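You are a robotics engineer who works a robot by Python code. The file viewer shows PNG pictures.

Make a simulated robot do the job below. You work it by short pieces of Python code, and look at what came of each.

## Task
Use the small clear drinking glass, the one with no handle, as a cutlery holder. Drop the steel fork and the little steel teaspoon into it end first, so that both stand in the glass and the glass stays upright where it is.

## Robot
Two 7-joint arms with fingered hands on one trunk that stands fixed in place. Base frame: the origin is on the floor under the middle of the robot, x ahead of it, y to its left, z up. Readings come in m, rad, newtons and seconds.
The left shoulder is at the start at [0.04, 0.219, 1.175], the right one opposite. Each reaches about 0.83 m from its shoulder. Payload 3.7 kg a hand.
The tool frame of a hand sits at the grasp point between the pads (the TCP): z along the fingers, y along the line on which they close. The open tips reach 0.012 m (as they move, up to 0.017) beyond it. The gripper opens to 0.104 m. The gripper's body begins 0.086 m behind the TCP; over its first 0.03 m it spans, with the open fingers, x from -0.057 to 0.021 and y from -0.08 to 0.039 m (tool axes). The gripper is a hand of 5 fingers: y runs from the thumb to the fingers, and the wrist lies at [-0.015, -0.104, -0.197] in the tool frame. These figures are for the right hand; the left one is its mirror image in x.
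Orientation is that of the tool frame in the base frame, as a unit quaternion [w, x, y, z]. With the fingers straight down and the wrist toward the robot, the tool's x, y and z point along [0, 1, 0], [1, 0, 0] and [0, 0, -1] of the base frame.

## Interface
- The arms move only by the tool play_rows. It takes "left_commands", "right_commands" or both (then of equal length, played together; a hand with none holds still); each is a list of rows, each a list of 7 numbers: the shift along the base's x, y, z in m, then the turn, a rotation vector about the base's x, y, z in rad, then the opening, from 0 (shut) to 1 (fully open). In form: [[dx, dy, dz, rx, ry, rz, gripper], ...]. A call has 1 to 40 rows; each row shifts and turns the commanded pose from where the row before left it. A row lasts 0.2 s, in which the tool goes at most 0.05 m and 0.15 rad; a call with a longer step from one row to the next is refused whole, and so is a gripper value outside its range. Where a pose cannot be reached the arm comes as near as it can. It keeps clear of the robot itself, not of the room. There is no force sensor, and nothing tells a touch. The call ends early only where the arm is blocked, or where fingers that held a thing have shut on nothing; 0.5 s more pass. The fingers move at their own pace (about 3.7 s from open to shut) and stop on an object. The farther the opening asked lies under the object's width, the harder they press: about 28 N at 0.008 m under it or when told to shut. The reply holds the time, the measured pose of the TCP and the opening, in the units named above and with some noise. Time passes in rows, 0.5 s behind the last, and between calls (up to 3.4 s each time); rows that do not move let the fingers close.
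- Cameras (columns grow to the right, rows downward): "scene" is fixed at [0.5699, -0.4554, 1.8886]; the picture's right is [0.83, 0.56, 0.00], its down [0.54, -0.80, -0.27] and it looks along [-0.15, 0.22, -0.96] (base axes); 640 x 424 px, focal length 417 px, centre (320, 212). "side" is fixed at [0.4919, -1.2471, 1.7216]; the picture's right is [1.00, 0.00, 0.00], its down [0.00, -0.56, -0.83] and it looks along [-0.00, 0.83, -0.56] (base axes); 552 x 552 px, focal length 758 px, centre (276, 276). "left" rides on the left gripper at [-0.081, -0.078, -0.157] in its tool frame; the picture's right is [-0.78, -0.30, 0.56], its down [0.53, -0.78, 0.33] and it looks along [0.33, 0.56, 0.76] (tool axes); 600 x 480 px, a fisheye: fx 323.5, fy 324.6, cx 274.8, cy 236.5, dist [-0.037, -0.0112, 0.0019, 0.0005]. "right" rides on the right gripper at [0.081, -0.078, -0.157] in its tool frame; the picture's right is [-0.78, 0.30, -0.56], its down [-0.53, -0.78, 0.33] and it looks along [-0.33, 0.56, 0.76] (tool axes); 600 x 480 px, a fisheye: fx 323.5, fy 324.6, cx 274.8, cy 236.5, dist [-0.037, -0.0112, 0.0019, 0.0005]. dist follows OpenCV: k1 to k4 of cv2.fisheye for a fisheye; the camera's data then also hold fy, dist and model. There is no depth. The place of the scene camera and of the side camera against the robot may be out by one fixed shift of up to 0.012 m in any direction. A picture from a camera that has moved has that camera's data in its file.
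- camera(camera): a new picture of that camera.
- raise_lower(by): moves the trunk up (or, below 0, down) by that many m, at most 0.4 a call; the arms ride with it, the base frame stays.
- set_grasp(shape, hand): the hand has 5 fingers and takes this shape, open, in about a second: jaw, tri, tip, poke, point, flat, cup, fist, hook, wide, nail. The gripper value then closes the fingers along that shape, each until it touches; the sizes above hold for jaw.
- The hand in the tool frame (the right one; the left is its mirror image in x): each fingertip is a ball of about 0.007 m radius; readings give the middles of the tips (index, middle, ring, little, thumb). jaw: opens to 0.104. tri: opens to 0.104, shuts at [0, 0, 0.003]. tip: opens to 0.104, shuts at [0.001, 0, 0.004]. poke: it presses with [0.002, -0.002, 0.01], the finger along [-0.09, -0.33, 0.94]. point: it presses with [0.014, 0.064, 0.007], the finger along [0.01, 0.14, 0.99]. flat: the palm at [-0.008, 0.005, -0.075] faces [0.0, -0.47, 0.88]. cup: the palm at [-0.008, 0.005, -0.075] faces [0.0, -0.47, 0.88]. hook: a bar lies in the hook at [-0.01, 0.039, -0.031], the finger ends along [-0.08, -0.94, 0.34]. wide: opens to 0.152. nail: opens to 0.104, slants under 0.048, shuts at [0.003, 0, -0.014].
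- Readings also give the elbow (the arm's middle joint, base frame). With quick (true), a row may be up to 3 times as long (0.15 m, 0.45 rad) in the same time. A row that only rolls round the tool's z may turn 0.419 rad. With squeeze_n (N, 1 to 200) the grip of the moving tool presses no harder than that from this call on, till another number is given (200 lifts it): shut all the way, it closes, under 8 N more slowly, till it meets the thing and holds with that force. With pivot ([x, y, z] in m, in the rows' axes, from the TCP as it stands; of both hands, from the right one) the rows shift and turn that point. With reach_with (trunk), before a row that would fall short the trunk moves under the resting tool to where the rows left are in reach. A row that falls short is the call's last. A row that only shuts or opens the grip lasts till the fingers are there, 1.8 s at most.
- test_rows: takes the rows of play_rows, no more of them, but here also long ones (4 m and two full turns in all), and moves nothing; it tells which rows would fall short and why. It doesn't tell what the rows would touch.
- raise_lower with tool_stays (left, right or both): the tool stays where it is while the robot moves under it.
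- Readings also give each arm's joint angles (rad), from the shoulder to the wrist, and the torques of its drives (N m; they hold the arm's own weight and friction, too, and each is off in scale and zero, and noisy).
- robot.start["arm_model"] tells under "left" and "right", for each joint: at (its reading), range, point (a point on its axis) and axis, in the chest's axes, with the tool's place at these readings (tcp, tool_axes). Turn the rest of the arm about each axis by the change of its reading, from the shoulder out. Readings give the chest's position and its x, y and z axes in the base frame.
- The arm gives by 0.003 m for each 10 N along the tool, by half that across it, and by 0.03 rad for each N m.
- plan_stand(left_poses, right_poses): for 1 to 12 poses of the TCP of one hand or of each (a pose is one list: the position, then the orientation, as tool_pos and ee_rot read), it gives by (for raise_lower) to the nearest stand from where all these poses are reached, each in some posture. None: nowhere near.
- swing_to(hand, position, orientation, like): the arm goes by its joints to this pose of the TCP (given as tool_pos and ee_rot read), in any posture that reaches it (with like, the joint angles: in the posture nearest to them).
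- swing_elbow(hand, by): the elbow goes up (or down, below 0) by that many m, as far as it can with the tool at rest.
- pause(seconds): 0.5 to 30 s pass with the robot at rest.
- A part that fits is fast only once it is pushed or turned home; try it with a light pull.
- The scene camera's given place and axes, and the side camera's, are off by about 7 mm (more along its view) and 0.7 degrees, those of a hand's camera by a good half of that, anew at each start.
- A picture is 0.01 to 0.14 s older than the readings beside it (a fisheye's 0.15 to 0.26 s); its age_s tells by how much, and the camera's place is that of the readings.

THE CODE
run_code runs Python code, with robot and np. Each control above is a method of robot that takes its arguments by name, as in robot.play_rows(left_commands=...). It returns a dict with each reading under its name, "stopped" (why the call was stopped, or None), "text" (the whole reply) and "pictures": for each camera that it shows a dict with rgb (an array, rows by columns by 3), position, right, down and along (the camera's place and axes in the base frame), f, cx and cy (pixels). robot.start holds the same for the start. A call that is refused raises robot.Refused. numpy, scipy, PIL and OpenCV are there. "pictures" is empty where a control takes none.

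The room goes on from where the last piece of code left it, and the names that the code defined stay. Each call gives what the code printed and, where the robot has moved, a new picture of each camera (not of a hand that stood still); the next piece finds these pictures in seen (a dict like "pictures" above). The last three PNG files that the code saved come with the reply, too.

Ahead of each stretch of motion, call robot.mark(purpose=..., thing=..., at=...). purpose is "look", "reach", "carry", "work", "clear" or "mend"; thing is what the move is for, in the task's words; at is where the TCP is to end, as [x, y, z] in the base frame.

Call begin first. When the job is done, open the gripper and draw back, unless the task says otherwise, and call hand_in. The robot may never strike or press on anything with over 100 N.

Request:
begin()

```text
The code runs in /workdir/runs/start0.
time: 0.0
left_tool_pos: [0.3589, -0.037, 1.2766]
left_ee_rot: [0.0, 0.708, 0.707, 0.0]
left_width: 0.1036
left_shape: jaw
left_fingertips: [[-0.0065, 0.0576, 0.0032], [0.0114, 0.0583, 0.0033], [0.0274, 0.0596, 0.0003], [0.0427, 0.0573, -0.0195], [-0.0006, -0.0593, 0.0016]]
left_joint angles: [2.4, 0.213, -1.428, 1.676, 1.77, -1.728, 1.494]
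left_joint torques: [10.41, 1.99, 5.73, -4.08, -0.62, 0.25, -0.04]
left_elbow: [0.2483, 0.2643, 1.4083]
right_tool_pos: [0.2883, -0.3143, 1.214]
right_ee_rot: [-0.001, 0.707, 0.707, 0.002]
right_width: 0.1039
right_shape: jaw
right_fingertips: [[0.0062, 0.058, 0.0034], [-0.0105, 0.0596, 0.0039], [-0.0276, 0.0589, 0.0001], [-0.0428, 0.058, -0.0186], [0.0005, -0.0591, 0.0023]]
right_joint angles: [0.586, 1.977, 0.258, 2.258, -1.138, 1.456, -2.414]
right_joint torques: [1.94, 7.52, 4.55, -3.47, -0.52, -0.6, 0.08]
right_elbow: [-0.0187, -0.5054, 1.2947]
trunk travel left (down, up): [-0.412, 0.059]
chest position: [0.0009, -0.0016, 1.1755]
chest axes: [[1.0, -0.0002, -0.0005], [0.0002, 1.0, 0.0017], [0.0005, -0.0017, 1.0]]
at 0 s; pictures: scene, right, left, side
```

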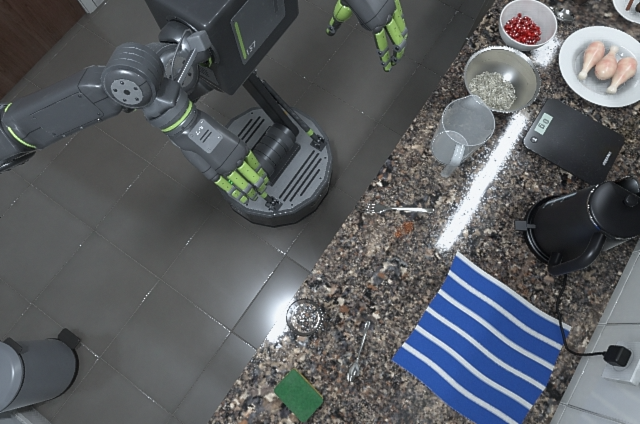

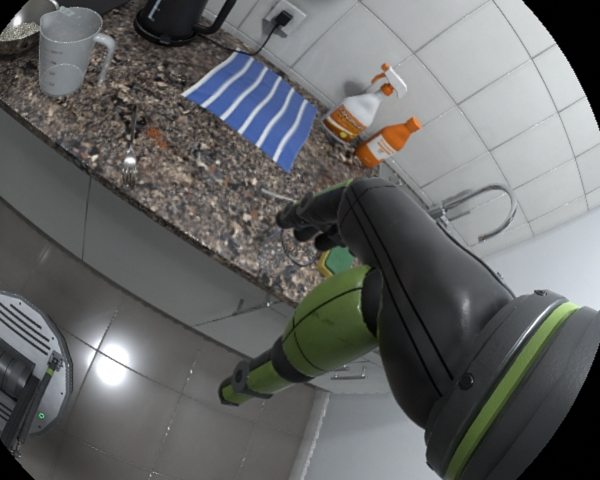

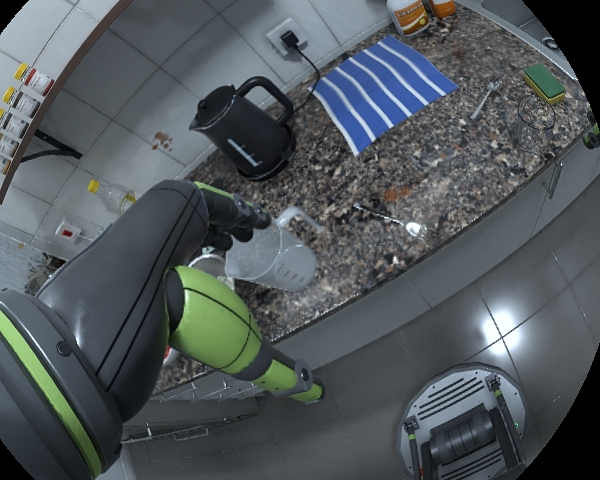

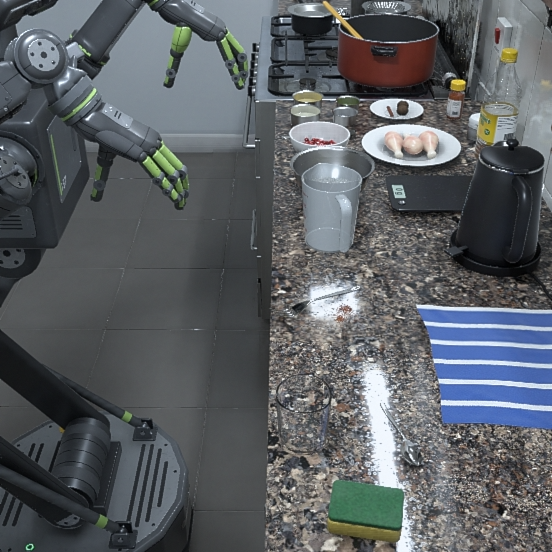

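```python
from PIL import Image
import cv2, os
S=robot.start
print(S.keys())
for k,p in S['pictures'].items():
    print(k,{a:(b if a!='rgb' else b.shape) for a,b in p.items()})
print(S['arm_model'])
def crop(p,box,s,name):
    im=Image.fromarray(np.asarray(p['rgb'] if isinstance(p,dict) else p).astype(np.uint8)).crop(box)
    im=im.resize((im.width*s,im.height*s),Image.BICUBIC); im.save(name)
crop(S['pictures']['scene'],(270,280,400,400),7,'a.png')
crop(S['pictures']['side'],(260,360,440,480),6,'b.png')
crop(S['pictures']['scene'],(350,180,450,240),10,'c.png')
```

```text
dict_keys(['stopped', 'text', 'time', 'left_tool_pos', 'left_ee_rot', 'left_width', 'left_shape', 'left_fingertips', 'left_joint angles', 'left_joint torques', 'left_elbow', 'right_tool_pos', 'right_ee_rot', 'right_width', 'right_shape', 'right_fingertips', 'right_joint angles', 'right_joint torques', 'right_elbow', 'trunk travel left (down, up)', 'chest position', 'chest axes', 'pictures', 'arm_model'])
scene {'position': array([ 0.5699, -0.4554,  1.8886]), 'right': array([0.8265, 0.5629, 0.    ]), 'down': array([ 0.5426, -0.7967, -0.2663]), 'along': array([-0.1499,  0.2201, -0.9639]), 'f': 416.9, 'cx': 320.0, 'cy': 212.0, 'age_s': 0.041, 'rgb': (424, 640, 3)}
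right {'position': array([ 0.2093, -0.2347,  1.3717]), 'right': array([ 0.2972, -0.7772,  0.5546]), 'down': array([-0.777 , -0.5345, -0.3327]), 'along': array([ 0.555 , -0.332 , -0.7627]), 'f': 323.5, 'cx': 274.8, 'cy': 236.5, 'fy': 324.6, 'dist': array([-0.037 , -0.0112,  0.0019,  0.0005]), 'model': 'fisheye', 'age_s': 0.217, 'rgb': (480, 600, 3)}
left {'position': array([ 0.2813, -0.1192,  1.433 ]), 'right': array([-0.2964, -0.7769, -0.5555]), 'down': array([-0.7766,  0.5346, -0.3334]), 'along': array([ 0.556 ,  0.3326, -0.7618]), 'f': 323.5, 'cx': 274.8, 'cy': 236.5, 'fy': 324.6, 'dist': array([-0.037 , -0.0112,  0.0019,  0.0005]), 'model': 'fisheye', 'age_s': 0.233, 'rgb': (480, 600, 3)}
side {'position': array([ 0.4919, -1.2471,  1.7216]), 'right': array([1.    , 0.0026, 0.    ]), 'down': array([ 0.0015, -0.5585, -0.8295]), 'along': array([-0.0022,  0.8295, -0.5585]), 'f': 758.3, 'cx': 276.0, 'cy': 276.0, 'age_s': 0.028, 'rgb': (552, 552, 3)}
{'left': {'at': [2.39965, 0.21206, -1.42855, 1.67569, 1.76994, -1.7284, 1.4933], 'range': [[-1.15192, 2.96706], [-0.40143, 2.56563], [-2.56563, 2.56563], [0.03491, 2.51327], [-2.86234, 2.86234], [-2.00713, 2.00713], [-3.00197, 3.00197]], 'point': [[0.0394, 0.1526, 0.0003], [0.0394, 0.2212, 0.0002], [0.1022, 0.2413, 0.0688], [0.2495, 0.269, 0.2338], [0.2596, 0.1789, 0.265], [0.253, -0.017, 0.2997], [0.2862, -0.0171, 0.2558]], 'axis': [[0.0, -1.0, 0.0017], [-0.7375, 0.0012, 0.6753], [-0.6602, -0.2117, -0.7206], [0.7502, -0.1397, -0.6463], [0.0332, 0.9842, -0.1742], [-0.7957, -0.0794, -0.6004], [-0.6024, 0.0021, 0.7982]], 'slides': [False, False, False, False, False, False, False], 'tcp': [0.3576, -0.0325, 0.1026], 'tool_axes': [[-0.0003, 1.0, -0.0029], [1.0, 0.0003, 0.0008], [0.0008, -0.0029, -1.0]]}, 'right': {'at': [0.58556, 1.97763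, 0.25831, 2.25933, -1.1383, 1.45613, -2.41292], 'range': [[-1.15192, 2.96706], [-0.40143, 2.56563], [-2.56563, 2.56563], [0.03491, 2.51327], [-2.86234, 2.86234], [-2.00713, 2.00713], [-3.00197, 3.00197]], 'point': [[0.0394, -0.1486, 0.0009], [0.0394, -0.2171, 0.001], [0.0186, -0.3045, 0.0325], [-0.0165, -0.5062, 0.1206], [0.0506, -0.457, 0.1681], [0.1822, -0.3252, 0.2385], [0.2153, -0.3253, 0.1946]], 'axis': [[0.0, -1.0, 0.0017], [-0.8331, -0.0009, -0.5531], [-0.2188, -0.9178, 0.3312], [-0.7039, 0.3836, 0.5978], [0.6609, 0.6622, 0.3533], [-0.5314, 0.7453, -0.4028], [0.6021, -0.0021, -0.7984]], 'slides': [False, False, False, False, False, False, False], 'tcp': [0.2867, -0.3107, 0.0412], 'tool_axes': [[0.0003, 1.0, -0.0025], [1.0, -0.0002, 0.0004], [0.0004, -0.0025, -1.0]]}}
at 0 s; pictures: a.png, b.png, c.png
```

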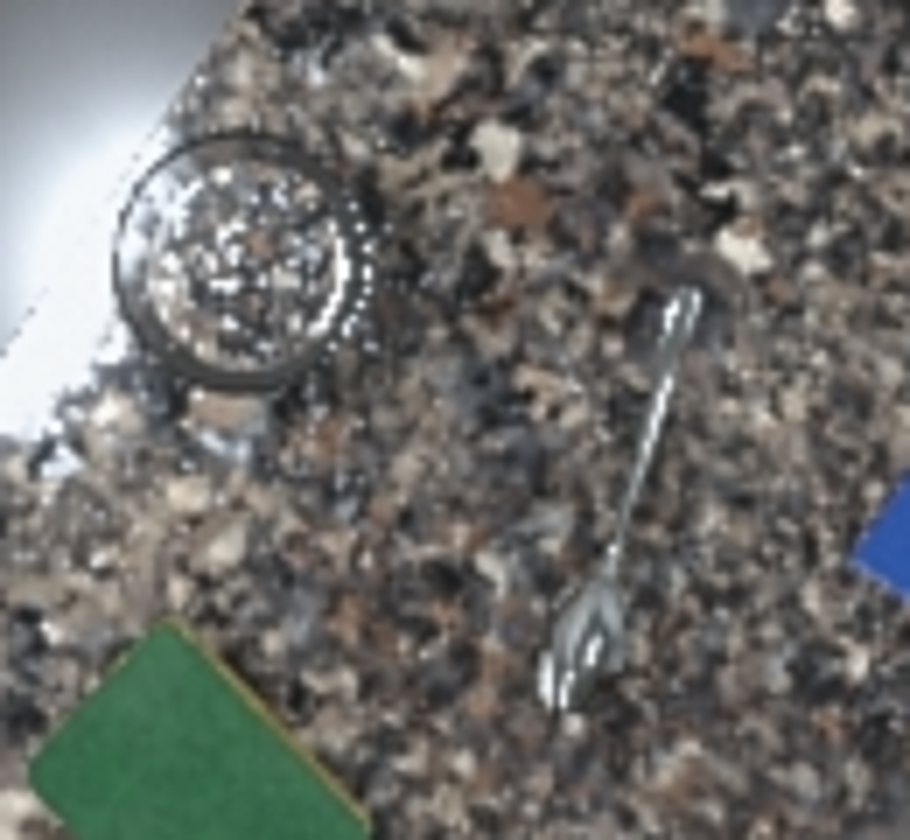

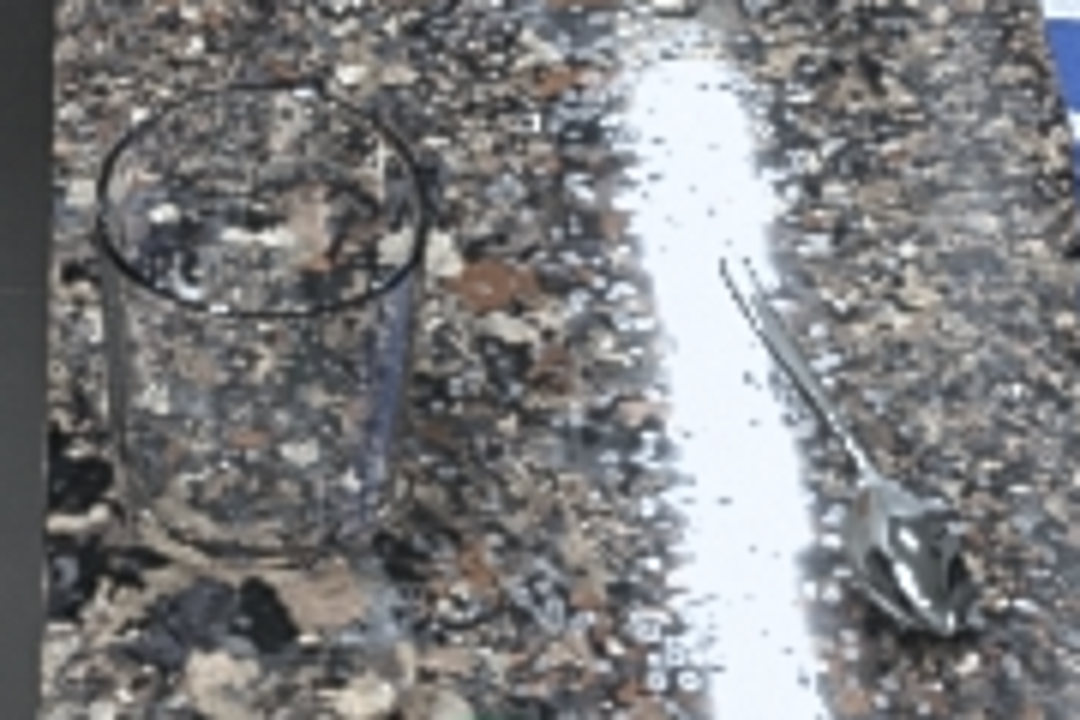

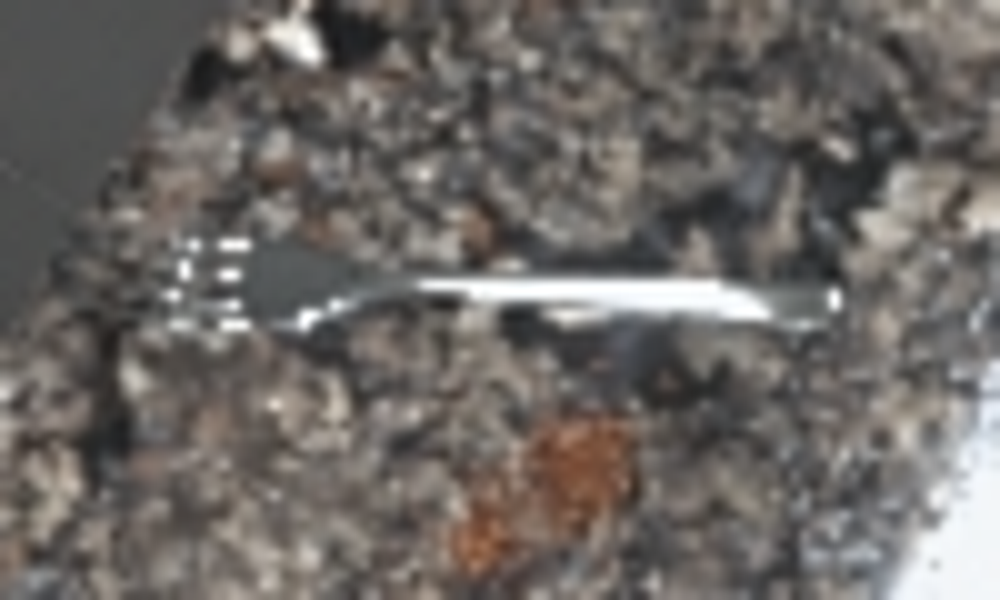

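```python
crop(S['pictures']['side'],(275,270,375,330),10,'a.png')
crop(S['pictures']['left'],(340,50,580,260),4,'b.png')
crop(S['pictures']['right'],(100,80,360,300),4,'c.png')
```

```text
at 0 s; pictures: a.png, b.png, c.png
```

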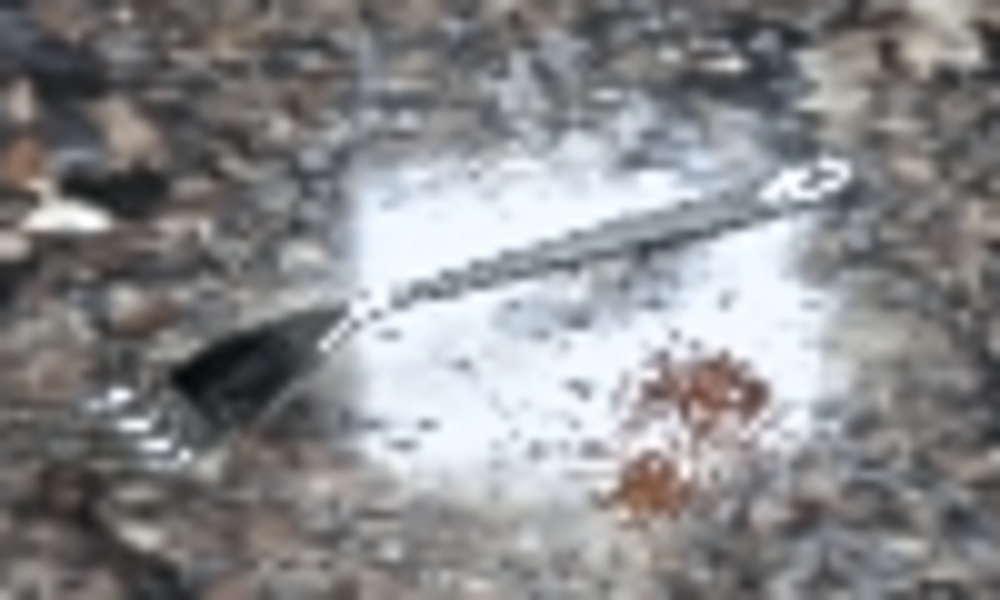

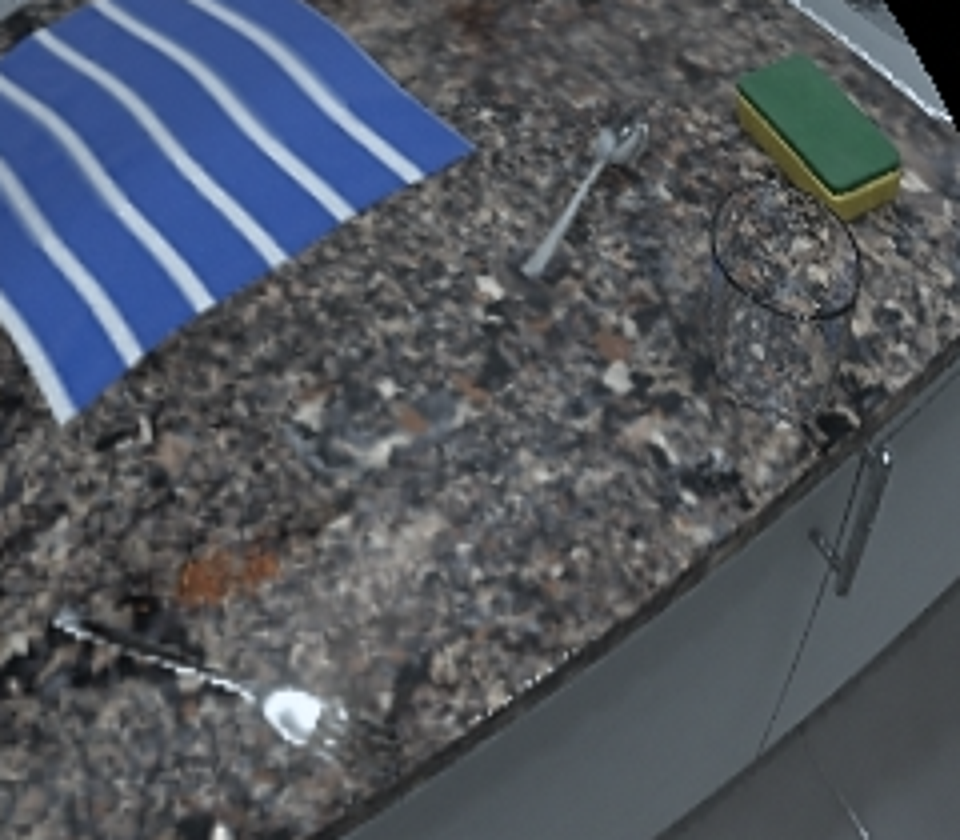

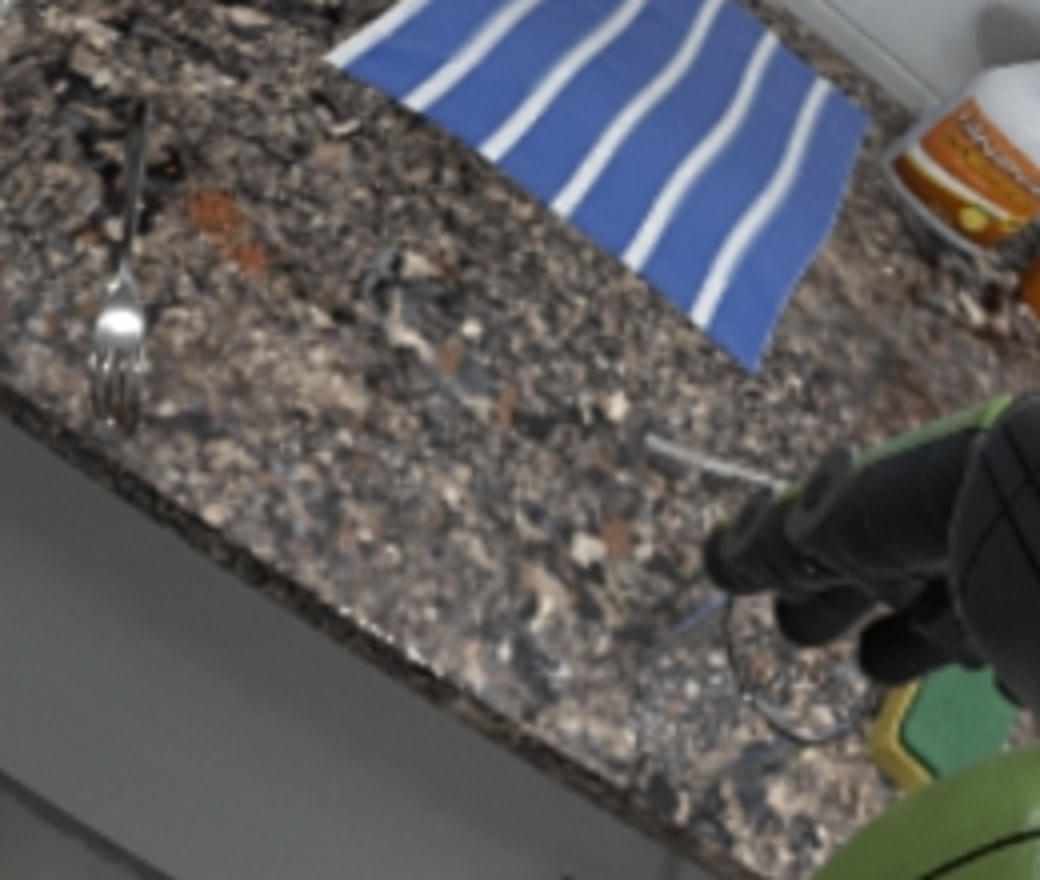

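```python
from scipy.spatial.transform import Rotation as Rot
from scipy.optimize import least_squares
np.set_printoptions(precision=4,suppress=True,linewidth=150)
def Rc(p):
    M=np.array([p['right'],p['down'],p['along']]).T
    u,s,vt=np.linalg.svd(M); return u@vt
def ray(p,uv):
    u,v=uv
    x=(u-p['cx'])/p['f']; y=(v-p['cy'])/p.get('fy',p['f'])
    if p.get('model')=='fisheye':
        k=p['dist']; td=np.hypot(x,y); t=td
        for i in range(20):
            t=td/(1+k[0]*t**2+k[1]*t**4+k[2]*t**6+k[3]*t**8)
        d=np.array([x/td*np.sin(t),y/td*np.sin(t),np.cos(t)])
    else:
        d=np.array([x,y,1.]); d/=np.linalg.norm(d)
    return np.array(p['position']),Rc(p)@d
def proj(p,X):
    X=np.asarray(X,float); c=(X-np.array(p['position']))@Rc(p)
    if p.get('model')=='fisheye':
        k=p['dist']; r=np.hypot(c[...,0],c[...,1])+1e-12; t=np.arctan2(r,c[...,2])
        td=t*(1+k[0]*t**2+k[1]*t**4+k[2]*t**6+k[3]*t**8)
        return np.stack([p['cx']+p['f']*td*c[...,0]/r,p['cy']+p['fy']*td*c[...,1]/r],-1)
    return np.stack([p['cx']+p['f']*c[...,0]/c[...,2],p['cy']+p['f']*c[...,1]/c[...,2]],-1)
def tri(obs):
    A=np.zeros((3,3));b=np.zeros(3)
    for p,uv in obs:
        o,d=ray(p,uv); M=np.eye(3)-np.outer(d,d); A+=M;b+=M@o
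    X=np.linalg.solve(A,b)
    return X,[np.round(proj(p,X)-np.array(uv),1).tolist() for p,uv in obs]
def onz(p,uv,z):
    o,d=ray(p,uv); return o+d*(z-o[2])/d[2]
P=S['pictures']; sc,sd,le,ri=P['scene'],P['side'],P['left'],P['right']
def c2(o,s,x,y): return (o[0]+x/s-0.5,o[1]+y/s-0.5)
L=lambda x,y:c2((340,50),4,x,y); Rr=lambda x,y:c2((100,80),4,x,y)
A1=lambda x,y:c2((270,280),7,x,y); B1=lambda x,y:c2((260,360),6,x,y)
C1=lambda x,y:c2((350,180),10,x,y); D1=lambda x,y:c2((275,270),10,x,y)
LM={'orange':[('scene',A1(518,205)),('side',B1(497,285)),('left',L(613,346)),('right',Rr(617,538))],
'white':[('scene',A1(497,148)),('left',L(618,379)),('right',Rr(587,548))],
'stain':[('scene',C1(580,468)),('side',D1(705,392)),('left',L(205,580)),('right',Rr(213,213))],
'spoon_end':[('scene',A1(688,288)),('side',B1(733,257)),('left',L(529,275)),('right',Rr(648,440))],
'spoon_tip':[('scene',A1(553,712)),('side',B1(950,636)),('left',L(643,124))],
'spoon_neck':[('scene',A1(607,575)),('side',B1(870,478)),('left',L(603,160))],
'fork_end':[('scene',C1(840,302)),('side',D1(850,170)),('left',L(54,620)),('right',Rr(142,103))],
'fork_neck':[('scene',C1(400,287)),('side',D1(365,310)),('left',L(250,696)),('right',Rr(125,270))],
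'fork_tip':[('scene',C1(150,283)),('side',D1(125,440)),('right',Rr(115,420))],
'rim':[('scene',A1(237,260)),('side',B1(262,201)),('left',L(786,252))],
}
for k,v in LM.items(): print(k,*tri([(P[c],uv) for c,uv in v]))
```

```text
orange [ 0.5865 -0.388   0.888 ] [[-1.4, -2.1], [-4.0, 5.3], [-2.6, -1.6], [2.1, -3.3]]
white [ 0.5729 -0.3804  0.8747] [[-1.7, 0.3], [-2.0, 0.3], [0.7, -0.2]]
stain [ 0.6087 -0.1352  0.8899] [[-1.4, -1.3], [-3.5, 5.1], [-3.2, -0.6], [3.0, -3.7]]
spoon_end [ 0.648  -0.3803  0.8905] [[-1.7, -1.6], [-4.2, 5.5], [-3.1, -1.5], [1.9, -3.2]]
spoon_tip [ 0.6836 -0.5139  0.9001] [[-0.9, -1.4], [-4.1, 4.1], [-3.5, -3.3]]
spoon_neck [ 0.6734 -0.469   0.9058] [[-1.2, -2.1], [-2.0, 3.8], [-2.9, -3.2]]
fork_end [ 0.6414 -0.0623  0.8876] [[-1.2, -0.8], [-3.6, 5.4], [-2.6, -1.6], [1.4, -3.9]]
fork_neck [ 0.5455 -0.1228  0.8979] [[-2.0, -2.0], [-4.2, 5.7], [-4.7, -2.9], [2.5, -3.4]]
fork_tip [ 0.497  -0.1545  0.8896] [[-0.8, -1.1], [-6.6, 6.7], [2.9, -10.6]]
rim [ 0.5245 -0.4539  0.9815] [[-0.7, -2.6], [-2.6, 4.0], [-3.0, -4.3]]
at 0 s; pictures: none, as the robot has not moved
```

```python
def avgpic(cam,n=6):
    ps=[robot.camera(camera=cam)['pictures'][cam] for i in range(n)]
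    p=dict(ps[0]); p['rgb']=np.mean([q['rgb'].astype(float) for q in ps],0).astype(np.uint8)
    for k in ['position','right','down','along']: p[k]=np.mean([q[k] for q in ps],0)
    return p
r=robot.camera(camera='right'); print(r['text'])
def rect(p,z,x0=0.44,x1=0.95,y0=-0.7,y1=0.1,res=0.001):
    xs=np.arange(x0,x1,res); ys=np.arange(y1,y0,-res)
    X,Y=np.meshgrid(xs,ys); W=np.stack([X,Y,np.full_like(X,z)],-1)
    uv=proj(p,W).astype(np.float32)
    return cv2.remap(np.asarray(p['rgb']).astype(np.uint8),uv[...,0],uv[...,1],cv2.INTER_CUBIC)
ims=[rect(P[c],0.885) for c in ['scene','side','left','right']]
Image.fromarray(np.hstack(ims)).save('a.png')
```

```text
taken
at 0 s; pictures: none, as the robot has not moved
```

```python
P={c:avgpic(c) for c in ['scene','side','left','right']}
for c in P: print(c,P[c]['position'],P[c]['along'])
ims=[rect(P[c],0.885) for c in ['scene','side','left','right']]
Image.fromarray(np.hstack(ims)).save('rect.png')
```

```text
scene [ 0.5699 -0.4554  1.8886] [-0.1499  0.2201 -0.9639]
side [ 0.4919 -1.2471  1.7216] [-0.0022  0.8295 -0.5585]
left [ 0.2813 -0.1192  1.433 ] [ 0.556   0.3326 -0.7618]
right [ 0.2093 -0.2347  1.3717] [ 0.555  -0.332  -0.7627]
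at 0 s; pictures: none, as the robot has not moved
```

View /workdir/runs/start0/rect.png

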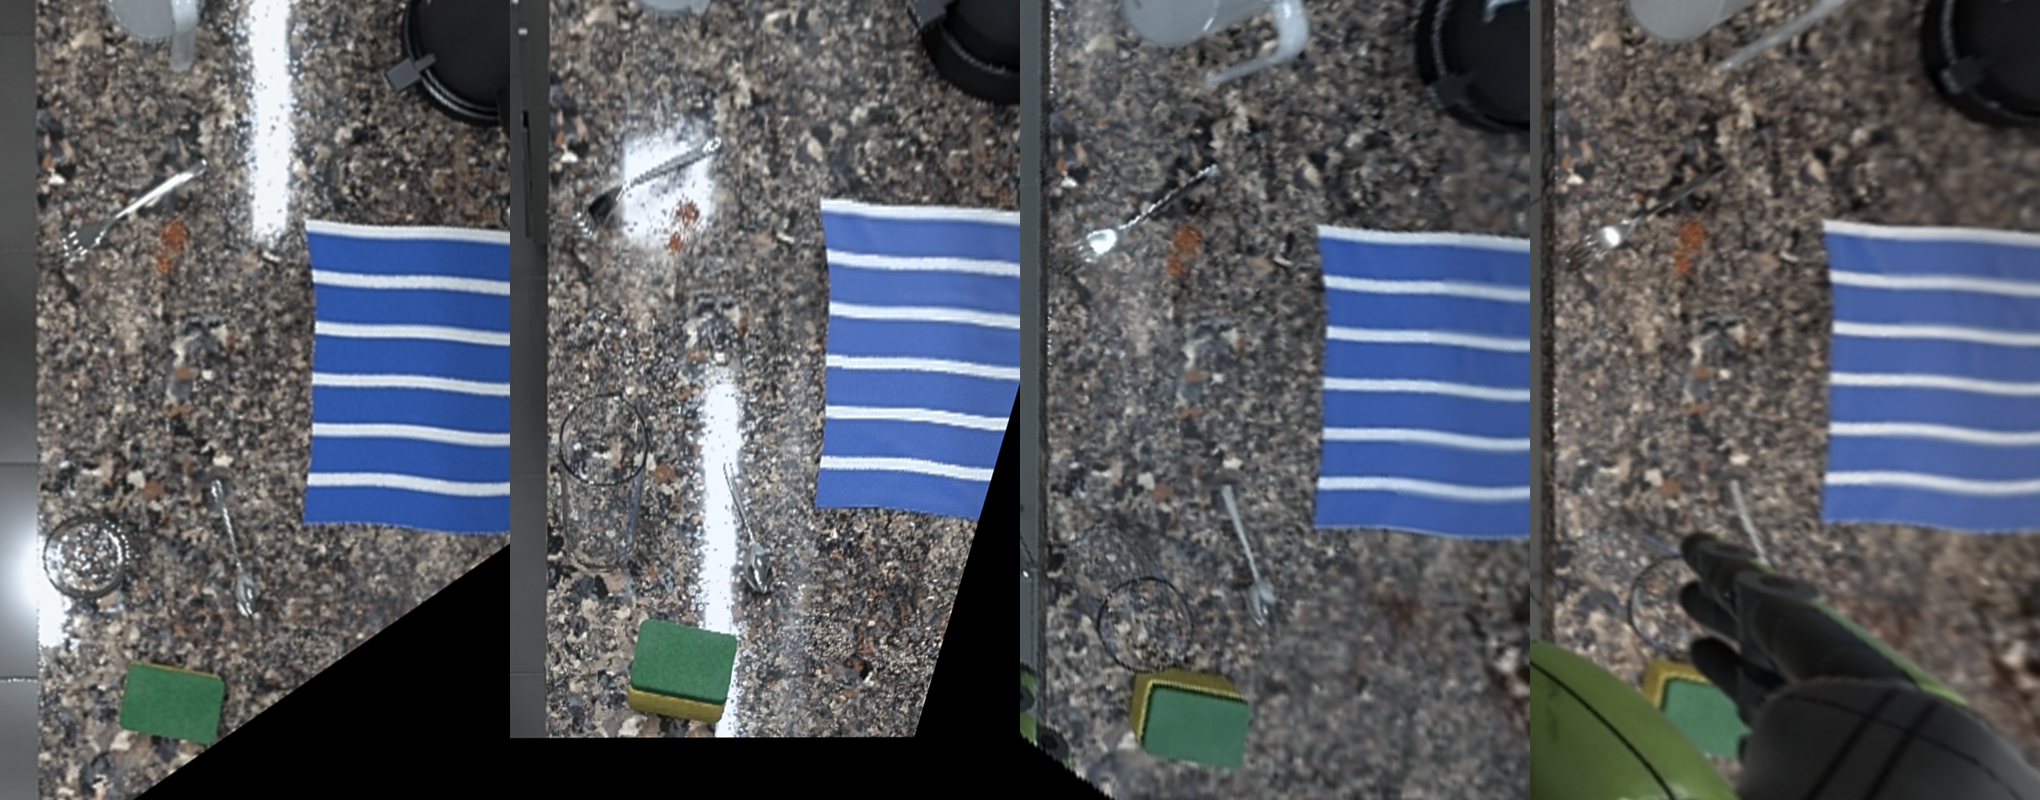

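```python
X0,X1,Y0,Y1,RES=0.44,1.0,-0.7,0.15,0.001
def prep(im,s=1.5):
    g=cv2.cvtColor(im,cv2.COLOR_RGB2GRAY).astype(np.float32)
    g=np.log(g+20)
    return cv2.GaussianBlur(g,(0,0),s)-cv2.GaussianBlur(g,(0,0),10)
def match(pa,pb,z,h=25,sr=30,step=30,th=0.6):
    a=prep(rect(pa,z,X0,X1,Y0,Y1)); b=prep(rect(pb,z,X0,X1,Y0,Y1)); out=[]
    for r in range(h+sr,a.shape[0]-h-sr,step):
        for c in range(max(h+sr,68),a.shape[1]-h-sr,step):
            x=X0+c*RES;y=Y1-r*RES
            if x>0.72 and -0.47<y<-0.09: continue
            t=a[r-h:r+h+1,c-h:c+h+1]
            if t.std()<0.02: continue
            m=cv2.matchTemplate(b[r-h-sr:r+h+sr+1,c-h-sr:c+h+sr+1],t,cv2.TM_CCOEFF_NORMED)
            _,mx,_,(j,i)=cv2.minMaxLoc(m)
            if mx<th or min(i,j)==0 or max(i,j)==2*sr: continue
            dj=0.5*(m[i,j-1]-m[i,j+1])/(m[i,j-1]-2*mx+m[i,j+1]); di=0.5*(m[i-1,j]-m[i+1,j])/(m[i-1,j]-2*mx+m[i+1,j])
            out.append((proj(pa,[x,y,z]),proj(pb,[x+(j+dj-sr)*RES,y-(i+di-sr)*RES,z]),mx))
    return out
names=['scene','side','left','right']
M={}
for i,a in enumerate(names):
    for b in names[i+1:]:
        M[a,b]=match(P[a],P[b],0.885); print(a,b,len(M[a,b]))
def adj(p,d):
    q=dict(p); R=Rc(p); q['position']=np.array(p['position'])+R@d[:3]
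    R2=R@Rot.from_rotvec(d[3:6]).as_matrix(); q['right'],q['down'],q['along']=R2.T
    return q
def dirs(p,uvs):
    R=Rc(p); return np.array([R.T@ray(p,uv)[1] for uv in uvs])
MD={k:(dirs(P[k[0]],[m[0] for m in v]),dirs(P[k[1]],[m[1] for m in v])) for k,v in M.items()}
def hit(p,D,z):
    W=D@Rc(p).T; o=p['position']; return o+W*((z-o[2])/W[:,2])[:,None]
def res(x):
    Q={n:adj(P[n],x[6*i:6*i+6]) for i,n in enumerate(names)}; z=x[24]; out=[]
    for n in ['scene','side']: Q[n]['position']=Q[n]['position']+x[25:28]
    for (a,b),(Da,Db) in MD.items():
        e=(hit(Q[a],Da,z)-hit(Q[b],Db,z))[:,:2].ravel()/0.001
        out.append(np.sign(e)*np.sqrt(np.log1p(e**2)))
    sig=np.array(([.004,.004,.006]+[.007]*3)*2+([.0025,.0025,.003]+[.004]*3)*2)
    out.append(x[:24]/sig); out.append(x[25:28]/0.005)
    return np.concatenate(out)
x0=np.zeros(28);x0[24]=0.885
sol=least_squares(res,x0,x_scale=0.005); x=sol.x
print(x[:24].reshape(4,6),x[24:],np.median(abs(sol.fun)))
print(np.sqrt(np.diag(np.linalg.inv(sol.jac.T@sol.jac)))[24])
Q={n:adj(P[n],x[6*i:6*i+6]) for i,n in enumerate(names)}
for n in ['scene','side']: Q[n]['position']=Q[n]['position']+x[25:28]
for k,v in LM.items(): print(k,*tri([(Q[c],uv) for c,uv in v]))
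```

```text
scene side 154
scene left 189
scene right 151
side left 183
side right 154
left right 215
[[-0.0026 -0.0036  0.0031 -0.0031 -0.0013  0.005 ]
 [-0.      0.002   0.003  -0.0053 -0.0037 -0.0023]
 [ 0.0001  0.0004 -0.0004 -0.0015  0.0001 -0.0033]
 [ 0.0018 -0.0017  0.0009 -0.0009  0.003   0.0015]] [ 0.8888 -0.0068  0.0026 -0.0044] 0.11760059350821428
0.0036817632916218545
orange [ 0.5806 -0.3898  0.8884] [[0.2, 0.0], [-0.4, 0.2], [-0.0, -0.1], [0.0, -0.1]]
white [ 0.5644 -0.3781  0.8888] [[0.1, -0.1], [-0.0, -0.2], [-0.1, 0.2]]
stain [ 0.6023 -0.1386  0.8902] [[-0.1, 0.1], [-0.1, 0.1], [-0.2, 0.5], [0.5, -0.3]]
spoon_end [ 0.6413 -0.3821  0.8914] [[-0.1, 0.4], [-0.7, 0.1], [-0.3, -0.1], [-0.1, -0.2]]
spoon_tip [ 0.6757 -0.5148  0.8972] [[0.5, 0.4], [-1.8, 0.5], [-0.4, -0.4]]
spoon_neck [ 0.6655 -0.4699  0.9027] [[0.1, -0.4], [0.4, 0.2], [0.2, -0.1]]
fork_end [ 0.6344 -0.0664  0.8883] [[-0.1, 0.3], [-0.3, 0.3], [0.4, -0.8], [-1.1, -0.7]]
fork_neck [ 0.5399 -0.126   0.8973] [[-0.8, -0.4], [-0.6, 0.9], [-1.8, -1.7], [-0.2, 0.5]]
fork_tip [ 0.4903 -0.1586  0.8882] [[-0.3, 0.7], [-3.8, 2.6], [0.4, -5.3]]
rim [ 0.5174 -0.4551  0.9777] [[0.4, -0.3], [-0.2, 0.4], [0.2, -0.3]]
at 0 s; pictures: none, as the robot has not moved
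```

```python
ZC=x[24]; CAL={n:x[6*i:6*i+6].copy() for i,n in enumerate(names)}; SH=x[25:28].copy()
def fix(n,p):
    q=adj(p,CAL[n])
    if n in('scene','side'): q['position']=q['position']+SH
    return q
def q2R(q): return Rot.from_quat([q[1],q[2],q[3],q[0]])
def R2q(R): q=R.as_quat(); return [q[3],q[0],q[1],q[2]]
def downR(xd):
    xd=np.array([xd[0],xd[1],0.]); xd/=np.linalg.norm(xd); z=np.array([0,0,-1.])
    return Rot.from_matrix(np.array([xd,np.cross(z,xd),z]).T)
def seg(p0,R0,p1,R1,g0,g1=None,vp=0.035,vr=0.11,n=None,ease=True):
    g1=g0 if g1 is None else g1
    dp=np.array(p1)-np.array(p0); rv=(R1*R0.inv()).as_rotvec()
    k=1.3 if ease else 1
    if n is None: n=max(1,int(np.ceil(k*max(np.linalg.norm(dp)/vp,np.linalg.norm(rv)/vr))))
    w=np.ones(n)
    if ease and n>=4:
        t=(np.arange(n)+.5)/n; w=np.minimum(1,np.minimum(t,1-t)/0.22)
    w/=w.sum()
    return [list(dp*a)+list(rv*a)+[float(g0+(g1-g0)*(i+1)/n)] for i,a in enumerate(w)]
fe=np.array([0.6344,-0.0664]); fn=np.array([0.5399,-0.126]); fd=(fe-fn)/np.linalg.norm(fe-fn)
se=np.array([0.6413,-0.3821]); sn=np.array([0.6655,-0.4699]); sdv=(se-sn)/np.linalg.norm(se-sn)
p0=np.array(S['right_tool_pos']);R0=q2R(S['right_ee_rot'])
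Rf=downR(fd); Rs=downR(sdv)
pf=np.r_[fe-fd*0.095,0.89]; ps=np.r_[se-sdv*0.08,0.89]
G=np.array([0.5174,-0.4551,0.978])
def dropR(yaw,tilt): return downR([np.cos(np.radians(yaw)),np.sin(np.radians(yaw))])*Rot.from_rotvec([0,-np.radians(tilt),0])
print(dropR(100,70).as_matrix())
def one(pa,Ra,pb,Rb): return list(np.array(pb)-pa)+list((Rb*Ra.inv()).as_rotvec())+[0.3]
up=np.array([0,0,1.])
for yaw in (90,110,130):
    Rg=dropR(yaw,72)
    W=[(p0,R0),(pf+up*.08,Rf),(pf,Rf),(pf+up*.08,Rf),(G+up*.13,Rg),(G+up*.02,Rg),(G+up*.1+[0,.08,0],Rg),(ps+up*.08,Rs),(ps,Rs),(ps+up*.08,Rs),(G+up*.13,Rg),(G+up*.02,Rg)]
    r=robot.test_rows(right_commands=[one(*W[i],*W[i+1]) for i in range(len(W)-1)]); print(yaw,r['text'])
```

```text
[[-0.0594  0.9848  0.1632]
 [ 0.3368  0.1736 -0.9254]
 [-0.9397  0.     -0.342 ]]
90 right hand would fall short: row 1, 2, 3, 4, 7, 8, 9, 10 (row 1: joint 1, 2 at its end (1 is at the shoulder); short by 0.107 m and 0.262 rad; another posture of the arm reaches the last pose; with reach_with the robot looks for a place from which the rows are in reach)
right fingertips at the last pose, as now bent (base frame): [[0.575, -0.455, 0.993], [0.576, -0.462, 1.008], [0.576, -0.463, 1.026], [0.574, -0.449, 1.046], [0.458, -0.456, 0.999]]
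110 right hand would fall short: row 1, 2, 3, 4, 5, 7, 8, 9, 10, 11 (row 1: joint 1, 2 at its end (1 is at the shoulder); short by 0.107 m and 0.262 rad; another posture of the arm reaches the last pose; with reach_with the robot looks for a place from which the rows are in reach)
right fingertips at the last pose, as now bent (base frame): [[0.571, -0.436, 0.993], [0.574, -0.441, 1.008], [0.575, -0.442, 1.026], [0.568, -0.43, 1.046], [0.462, -0.476, 0.999]]
130 right hand would fall short: row 1, 2, 3, 4, 5, 6, 7, 8, 9, 10, 11 (row 1: joint 1, 2 at its end (1 is at the shoulder); short by 0.107 m and 0.262 rad; another posture of the arm reaches the last pose; with reach_with the robot looks for a place from which the rows are in reach)
right fingertips at the last pose, as now bent (base frame): [[0.562, -0.418, 0.993], [0.566, -0.422, 1.008], [0.567, -0.423, 1.026], [0.557, -0.414, 1.046], [0.472, -0.494, 0.999]]
at 0 s; pictures: scene, side
```

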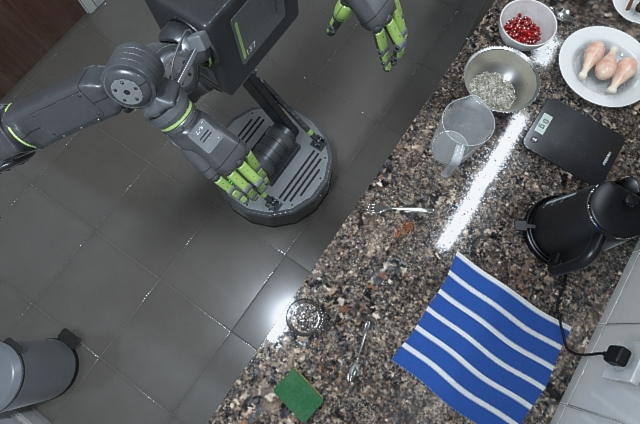

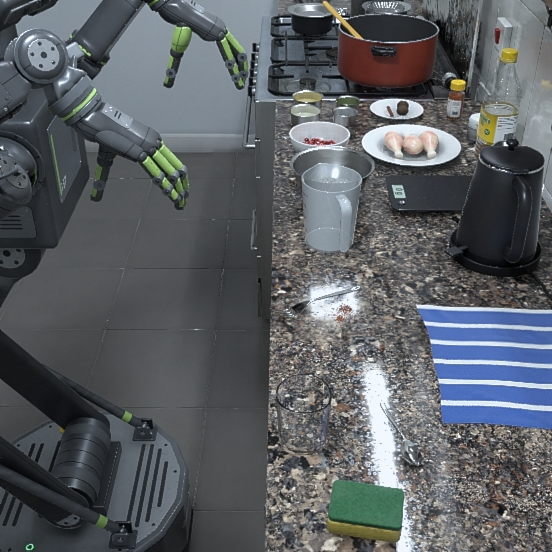

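```python
AM=S['arm_model']; CH=np.array(S['chest position']); CA=np.array(S['chest axes']).T
def fk(q,hand='right',ch=None):
    m=AM[hand]; R=np.eye(3); t=np.zeros(3); pts=[]; axs=[]
    ch=CH if ch is None else ch
    for i in range(7):
        a=np.array(m['axis'][i]); a/=np.linalg.norm(a); p=np.array(m['point'][i])
        pts.append(CA@(R@p+t)+ch); axs.append(CA@R@a)
        Ri=cv2.Rodrigues(a*(q[i]-m['at'][i]))[0]
        t=R@(p-Ri@p)+t; R=R@Ri
    return CA@(R@np.array(m['tcp'])+t)+ch, CA@R@np.array(m['tool_axes']).T, np.array(pts), np.array(axs)
RG=np.array(AM['right']['range'])
def ik(p,R,q0,hand='right',w=0.002,ch=None):
    Rm=R.as_matrix()
    def f(q):
        a,b,_,_=fk(q,hand,ch)
        return np.r_[a-p,0.3*cv2.Rodrigues(b@Rm.T)[0].ravel(),w*(q-q0)]
    s=least_squares(f,np.clip(q0,RG[:,0]+.051,RG[:,1]-.051),bounds=(RG[:,0]+.05,RG[:,1]-.05),max_nfev=60)
    return s.x,np.linalg.norm(s.fun[:6])
q0=np.array(S['right_joint angles']); print(fk(q0)[:3])
rng=np.random.default_rng(0)
for nm,p,R in [('fork',pf,Rf),('forkflip',pf,downR(-fd)),('spoon',ps,Rs),('drop90',G+up*.03,dropR(90,72))]:
    print(nm); out=[]
    for k in range(24):
        q,e=ik(p,R,q0 if k==0 else rng.uniform(RG[:,0],RG[:,1]))
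        if e<0.002: out.append(np.r_[q,fk(q)[2][3]])
    if out: out=np.array(out); print(np.round(out[np.argsort(out[:,6])],2))
```

```text
(array([ 0.2877, -0.3125,  1.2163]), array([[ 0.    ,  1.    ,  0.0005],
       [ 1.    ,  0.0001,  0.0003],
       [ 0.0003,  0.0005, -1.    ]]), array([[ 0.0403, -0.1502,  1.1761],
       [ 0.0403, -0.2187,  1.1761],
       [ 0.0195, -0.3062,  1.2074],
       [-0.0156, -0.5081,  1.2951],
       [ 0.0515, -0.4591,  1.3427],
       [ 0.1832, -0.3276,  1.4136],
       [ 0.2163, -0.3276,  1.3697]]))
fork
[[ 0.65 -0.35 -0.18  1.42  2.31  1.83 -2.14  0.23 -0.11  0.95]
 [ 0.7  -0.18 -0.38  1.42  2.57  1.96 -1.99  0.25 -0.15  0.95]
 [ 1.23  0.28 -1.36  1.42 -2.49  1.93 -1.16  0.33 -0.29  1.08]
 [ 1.65  0.24 -1.99  1.42 -1.95  1.57 -0.89  0.35 -0.28  1.19]
 [ 1.67  0.23 -2.02  1.42 -1.93  1.56 -0.89  0.35 -0.27  1.2 ]
 [ 0.65 -0.35 -0.18  1.42 -0.83 -1.83  1.    0.23 -0.11  0.95]
 [ 0.65 -0.35 -0.18  1.42 -0.83 -1.83  1.    0.23 -0.11  0.95]
 [ 0.7  -0.18 -0.38  1.42 -0.57 -1.96  1.15  0.25 -0.15  0.95]
 [ 1.95 -0.01 -2.52  1.42  1.64 -1.17  2.31  0.34 -0.2   1.28]
 [ 1.9   0.06 -2.4   1.42  1.54 -1.26  2.31  0.35 -0.22  1.26]]
forkflip
[[ 1.41  0.29 -1.54  0.67  2.12 -1.57 -1.79  0.35 -0.29  1.13]
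 [ 1.28  0.25 -1.12  0.67  1.74 -1.7  -1.74  0.34 -0.28  1.1 ]
 [ 1.58 -0.32  2.1   0.67  1.56  1.76  0.7   0.35 -0.14  1.17]
 [ 1.48 -0.35  1.75  0.67  1.87  1.87  0.72  0.34 -0.13  1.14]
 [ 1.67 -0.24  2.49  0.67  1.2   1.63  0.72  0.35 -0.16  1.19]
 [ 1.44  0.28 -1.64  0.67 -0.93  1.54  1.33  0.35 -0.29  1.14]
 [ 1.43  0.29 -1.61  0.67 -0.96  1.55  1.34  0.35 -0.29  1.13]
 [ 1.12  0.07 -0.34  0.67 -2.16  1.96  1.35  0.33 -0.24  1.05]
 [ 1.33  0.27 -1.29  0.67 -1.24  1.64  1.39  0.34 -0.29  1.11]]
spoon
[[ 1.52  0.3   2.08  0.45 -1.38 -1.02 -1.23  0.34 -0.33  1.15]
 [ 1.17  0.42  0.35  0.46  0.31 -1.22 -0.87  0.31 -0.35  1.08]
 [ 1.17  0.44  0.26  0.45  0.39 -1.21 -0.85  0.31 -0.36  1.08]
 [ 1.16  0.46  0.2   0.46  0.45 -1.2  -0.83  0.31 -0.36  1.08]
 [ 1.59  0.36  2.46  0.45  1.36  0.92  1.91  0.33 -0.34  1.17]
 [ 1.52  0.29  2.04  0.46  1.8   1.03  1.91  0.34 -0.33  1.15]
 [ 1.6   0.37  2.52  0.46  1.3   0.91  1.91  0.33 -0.34  1.17]
 [ 1.37  0.27  1.43  0.46  2.41  1.16  2.    0.34 -0.32  1.12]
 [ 1.27  0.3   1.02  0.45  2.81  1.21  2.1   0.33 -0.33  1.1 ]
 [ 1.28  0.3   1.02  0.45  2.81  1.21  2.1   0.33 -0.33  1.1 ]
 [ 1.6   0.63 -2.52  0.46 -0.16  0.76  2.23  0.3  -0.39  1.17]
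 [ 1.17  0.43  0.33  0.45 -2.81  1.21  2.28  0.31 -0.36  1.08]
 [ 1.46  0.7  -1.8   0.45 -0.91  0.83  2.41  0.29 -0.41  1.14]
 [ 1.21  0.63 -0.64  0.45 -1.93  1.06  2.45  0.29 -0.4   1.1 ]
 [ 1.23  0.65 -0.78  0.45 -1.81  1.03  2.46  0.29 -0.4   1.1 ]]
drop90
[[ 1.82  0.95 -2.21  1.9  -2.81  1.67 -2.44  0.24 -0.47  1.21]
 [-0.99  2.52  0.37  1.9  -2.53  1.47 -2.06  0.27 -0.4   1.3 ]
 [-0.98  2.52  0.37  1.9  -2.53  1.47 -2.06  0.27 -0.4   1.31]
 [ 0.56 -0.35  0.5   1.9  -0.91 -0.87 -1.17  0.22 -0.12  0.93]
 [ 0.56 -0.35  0.5   1.9  -0.91 -0.87 -1.17  0.22 -0.12  0.93]
 [ 0.53 -0.29  0.43  1.9  -0.9  -0.93 -1.11  0.21 -0.14  0.92]
 [ 0.42  0.2   0.02  1.9  -0.73 -1.33 -0.71  0.18 -0.28  0.9 ]
 [ 0.42  0.35 -0.1   1.9  -0.65 -1.43 -0.58  0.18 -0.32  0.91]
 [ 0.42  0.36 -0.11  1.9  -0.64 -1.43 -0.57  0.18 -0.33  0.91]
 [ 0.44  0.45 -0.19  1.9  -0.58 -1.49 -0.48  0.18 -0.35  0.92]
 [ 0.5   0.64 -0.39  1.9  -0.45 -1.6  -0.3   0.18 -0.4   0.96]
 [ 0.57  0.74 -0.52  1.9  -0.37 -1.65 -0.19  0.18 -0.43  0.98]
 [ 0.86  0.96 -0.96  1.9  -0.13 -1.72  0.11  0.2  -0.47  1.06]
 [ 0.91  0.97 -1.03  1.9  -0.1  -1.73  0.15  0.2  -0.47  1.07]
 [ 0.95  0.99 -1.09  1.9  -0.08 -1.73  0.18  0.2  -0.47  1.07]
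 [ 1.09  1.02 -1.27  1.9  -0.01 -1.74  0.27  0.21 -0.48  1.1 ]
 [ 1.1   1.02 -1.28  1.9  -0.01 -1.74  0.27  0.21 -0.48  1.1 ]
 [ 0.56 -0.35  0.5   1.9   2.23  0.87  1.97  0.22 -0.12  0.93]
 [ 0.44 -0.02  0.19  1.9   2.32  1.16  2.26  0.19 -0.22  0.9 ]]
at 0 s; pictures: none, as the robot has not moved
```

```python
print(proj(Q['side'],P['right']['position']),proj(Q['scene'],P['right']['position']),proj(Q['side'],P['left']['position']))
def crop2(p,box,s):
    im=Image.fromarray(np.asarray(p['rgb']).astype(np.uint8)).crop(box)
    return np.array(im.resize((im.width*s,im.height*s),Image.BICUBIC))
Image.fromarray(np.hstack([crop2(P['scene'],(410,80,510,190),5),crop2(P['side'],(285,150,385,260),5),crop2(P['right'],(25,0,125,110),5)])).save('a.png')
crop(P['scene'],(90,10,290,220),4,'b.png')
crop(P['side'],(0,0,260,220),4,'c.png')
```

```text
[77.7406 65.017 ] [202.0048  52.2913] [139.494   -3.6716]
at 0 s; pictures: a.png, b.png, c.png
```

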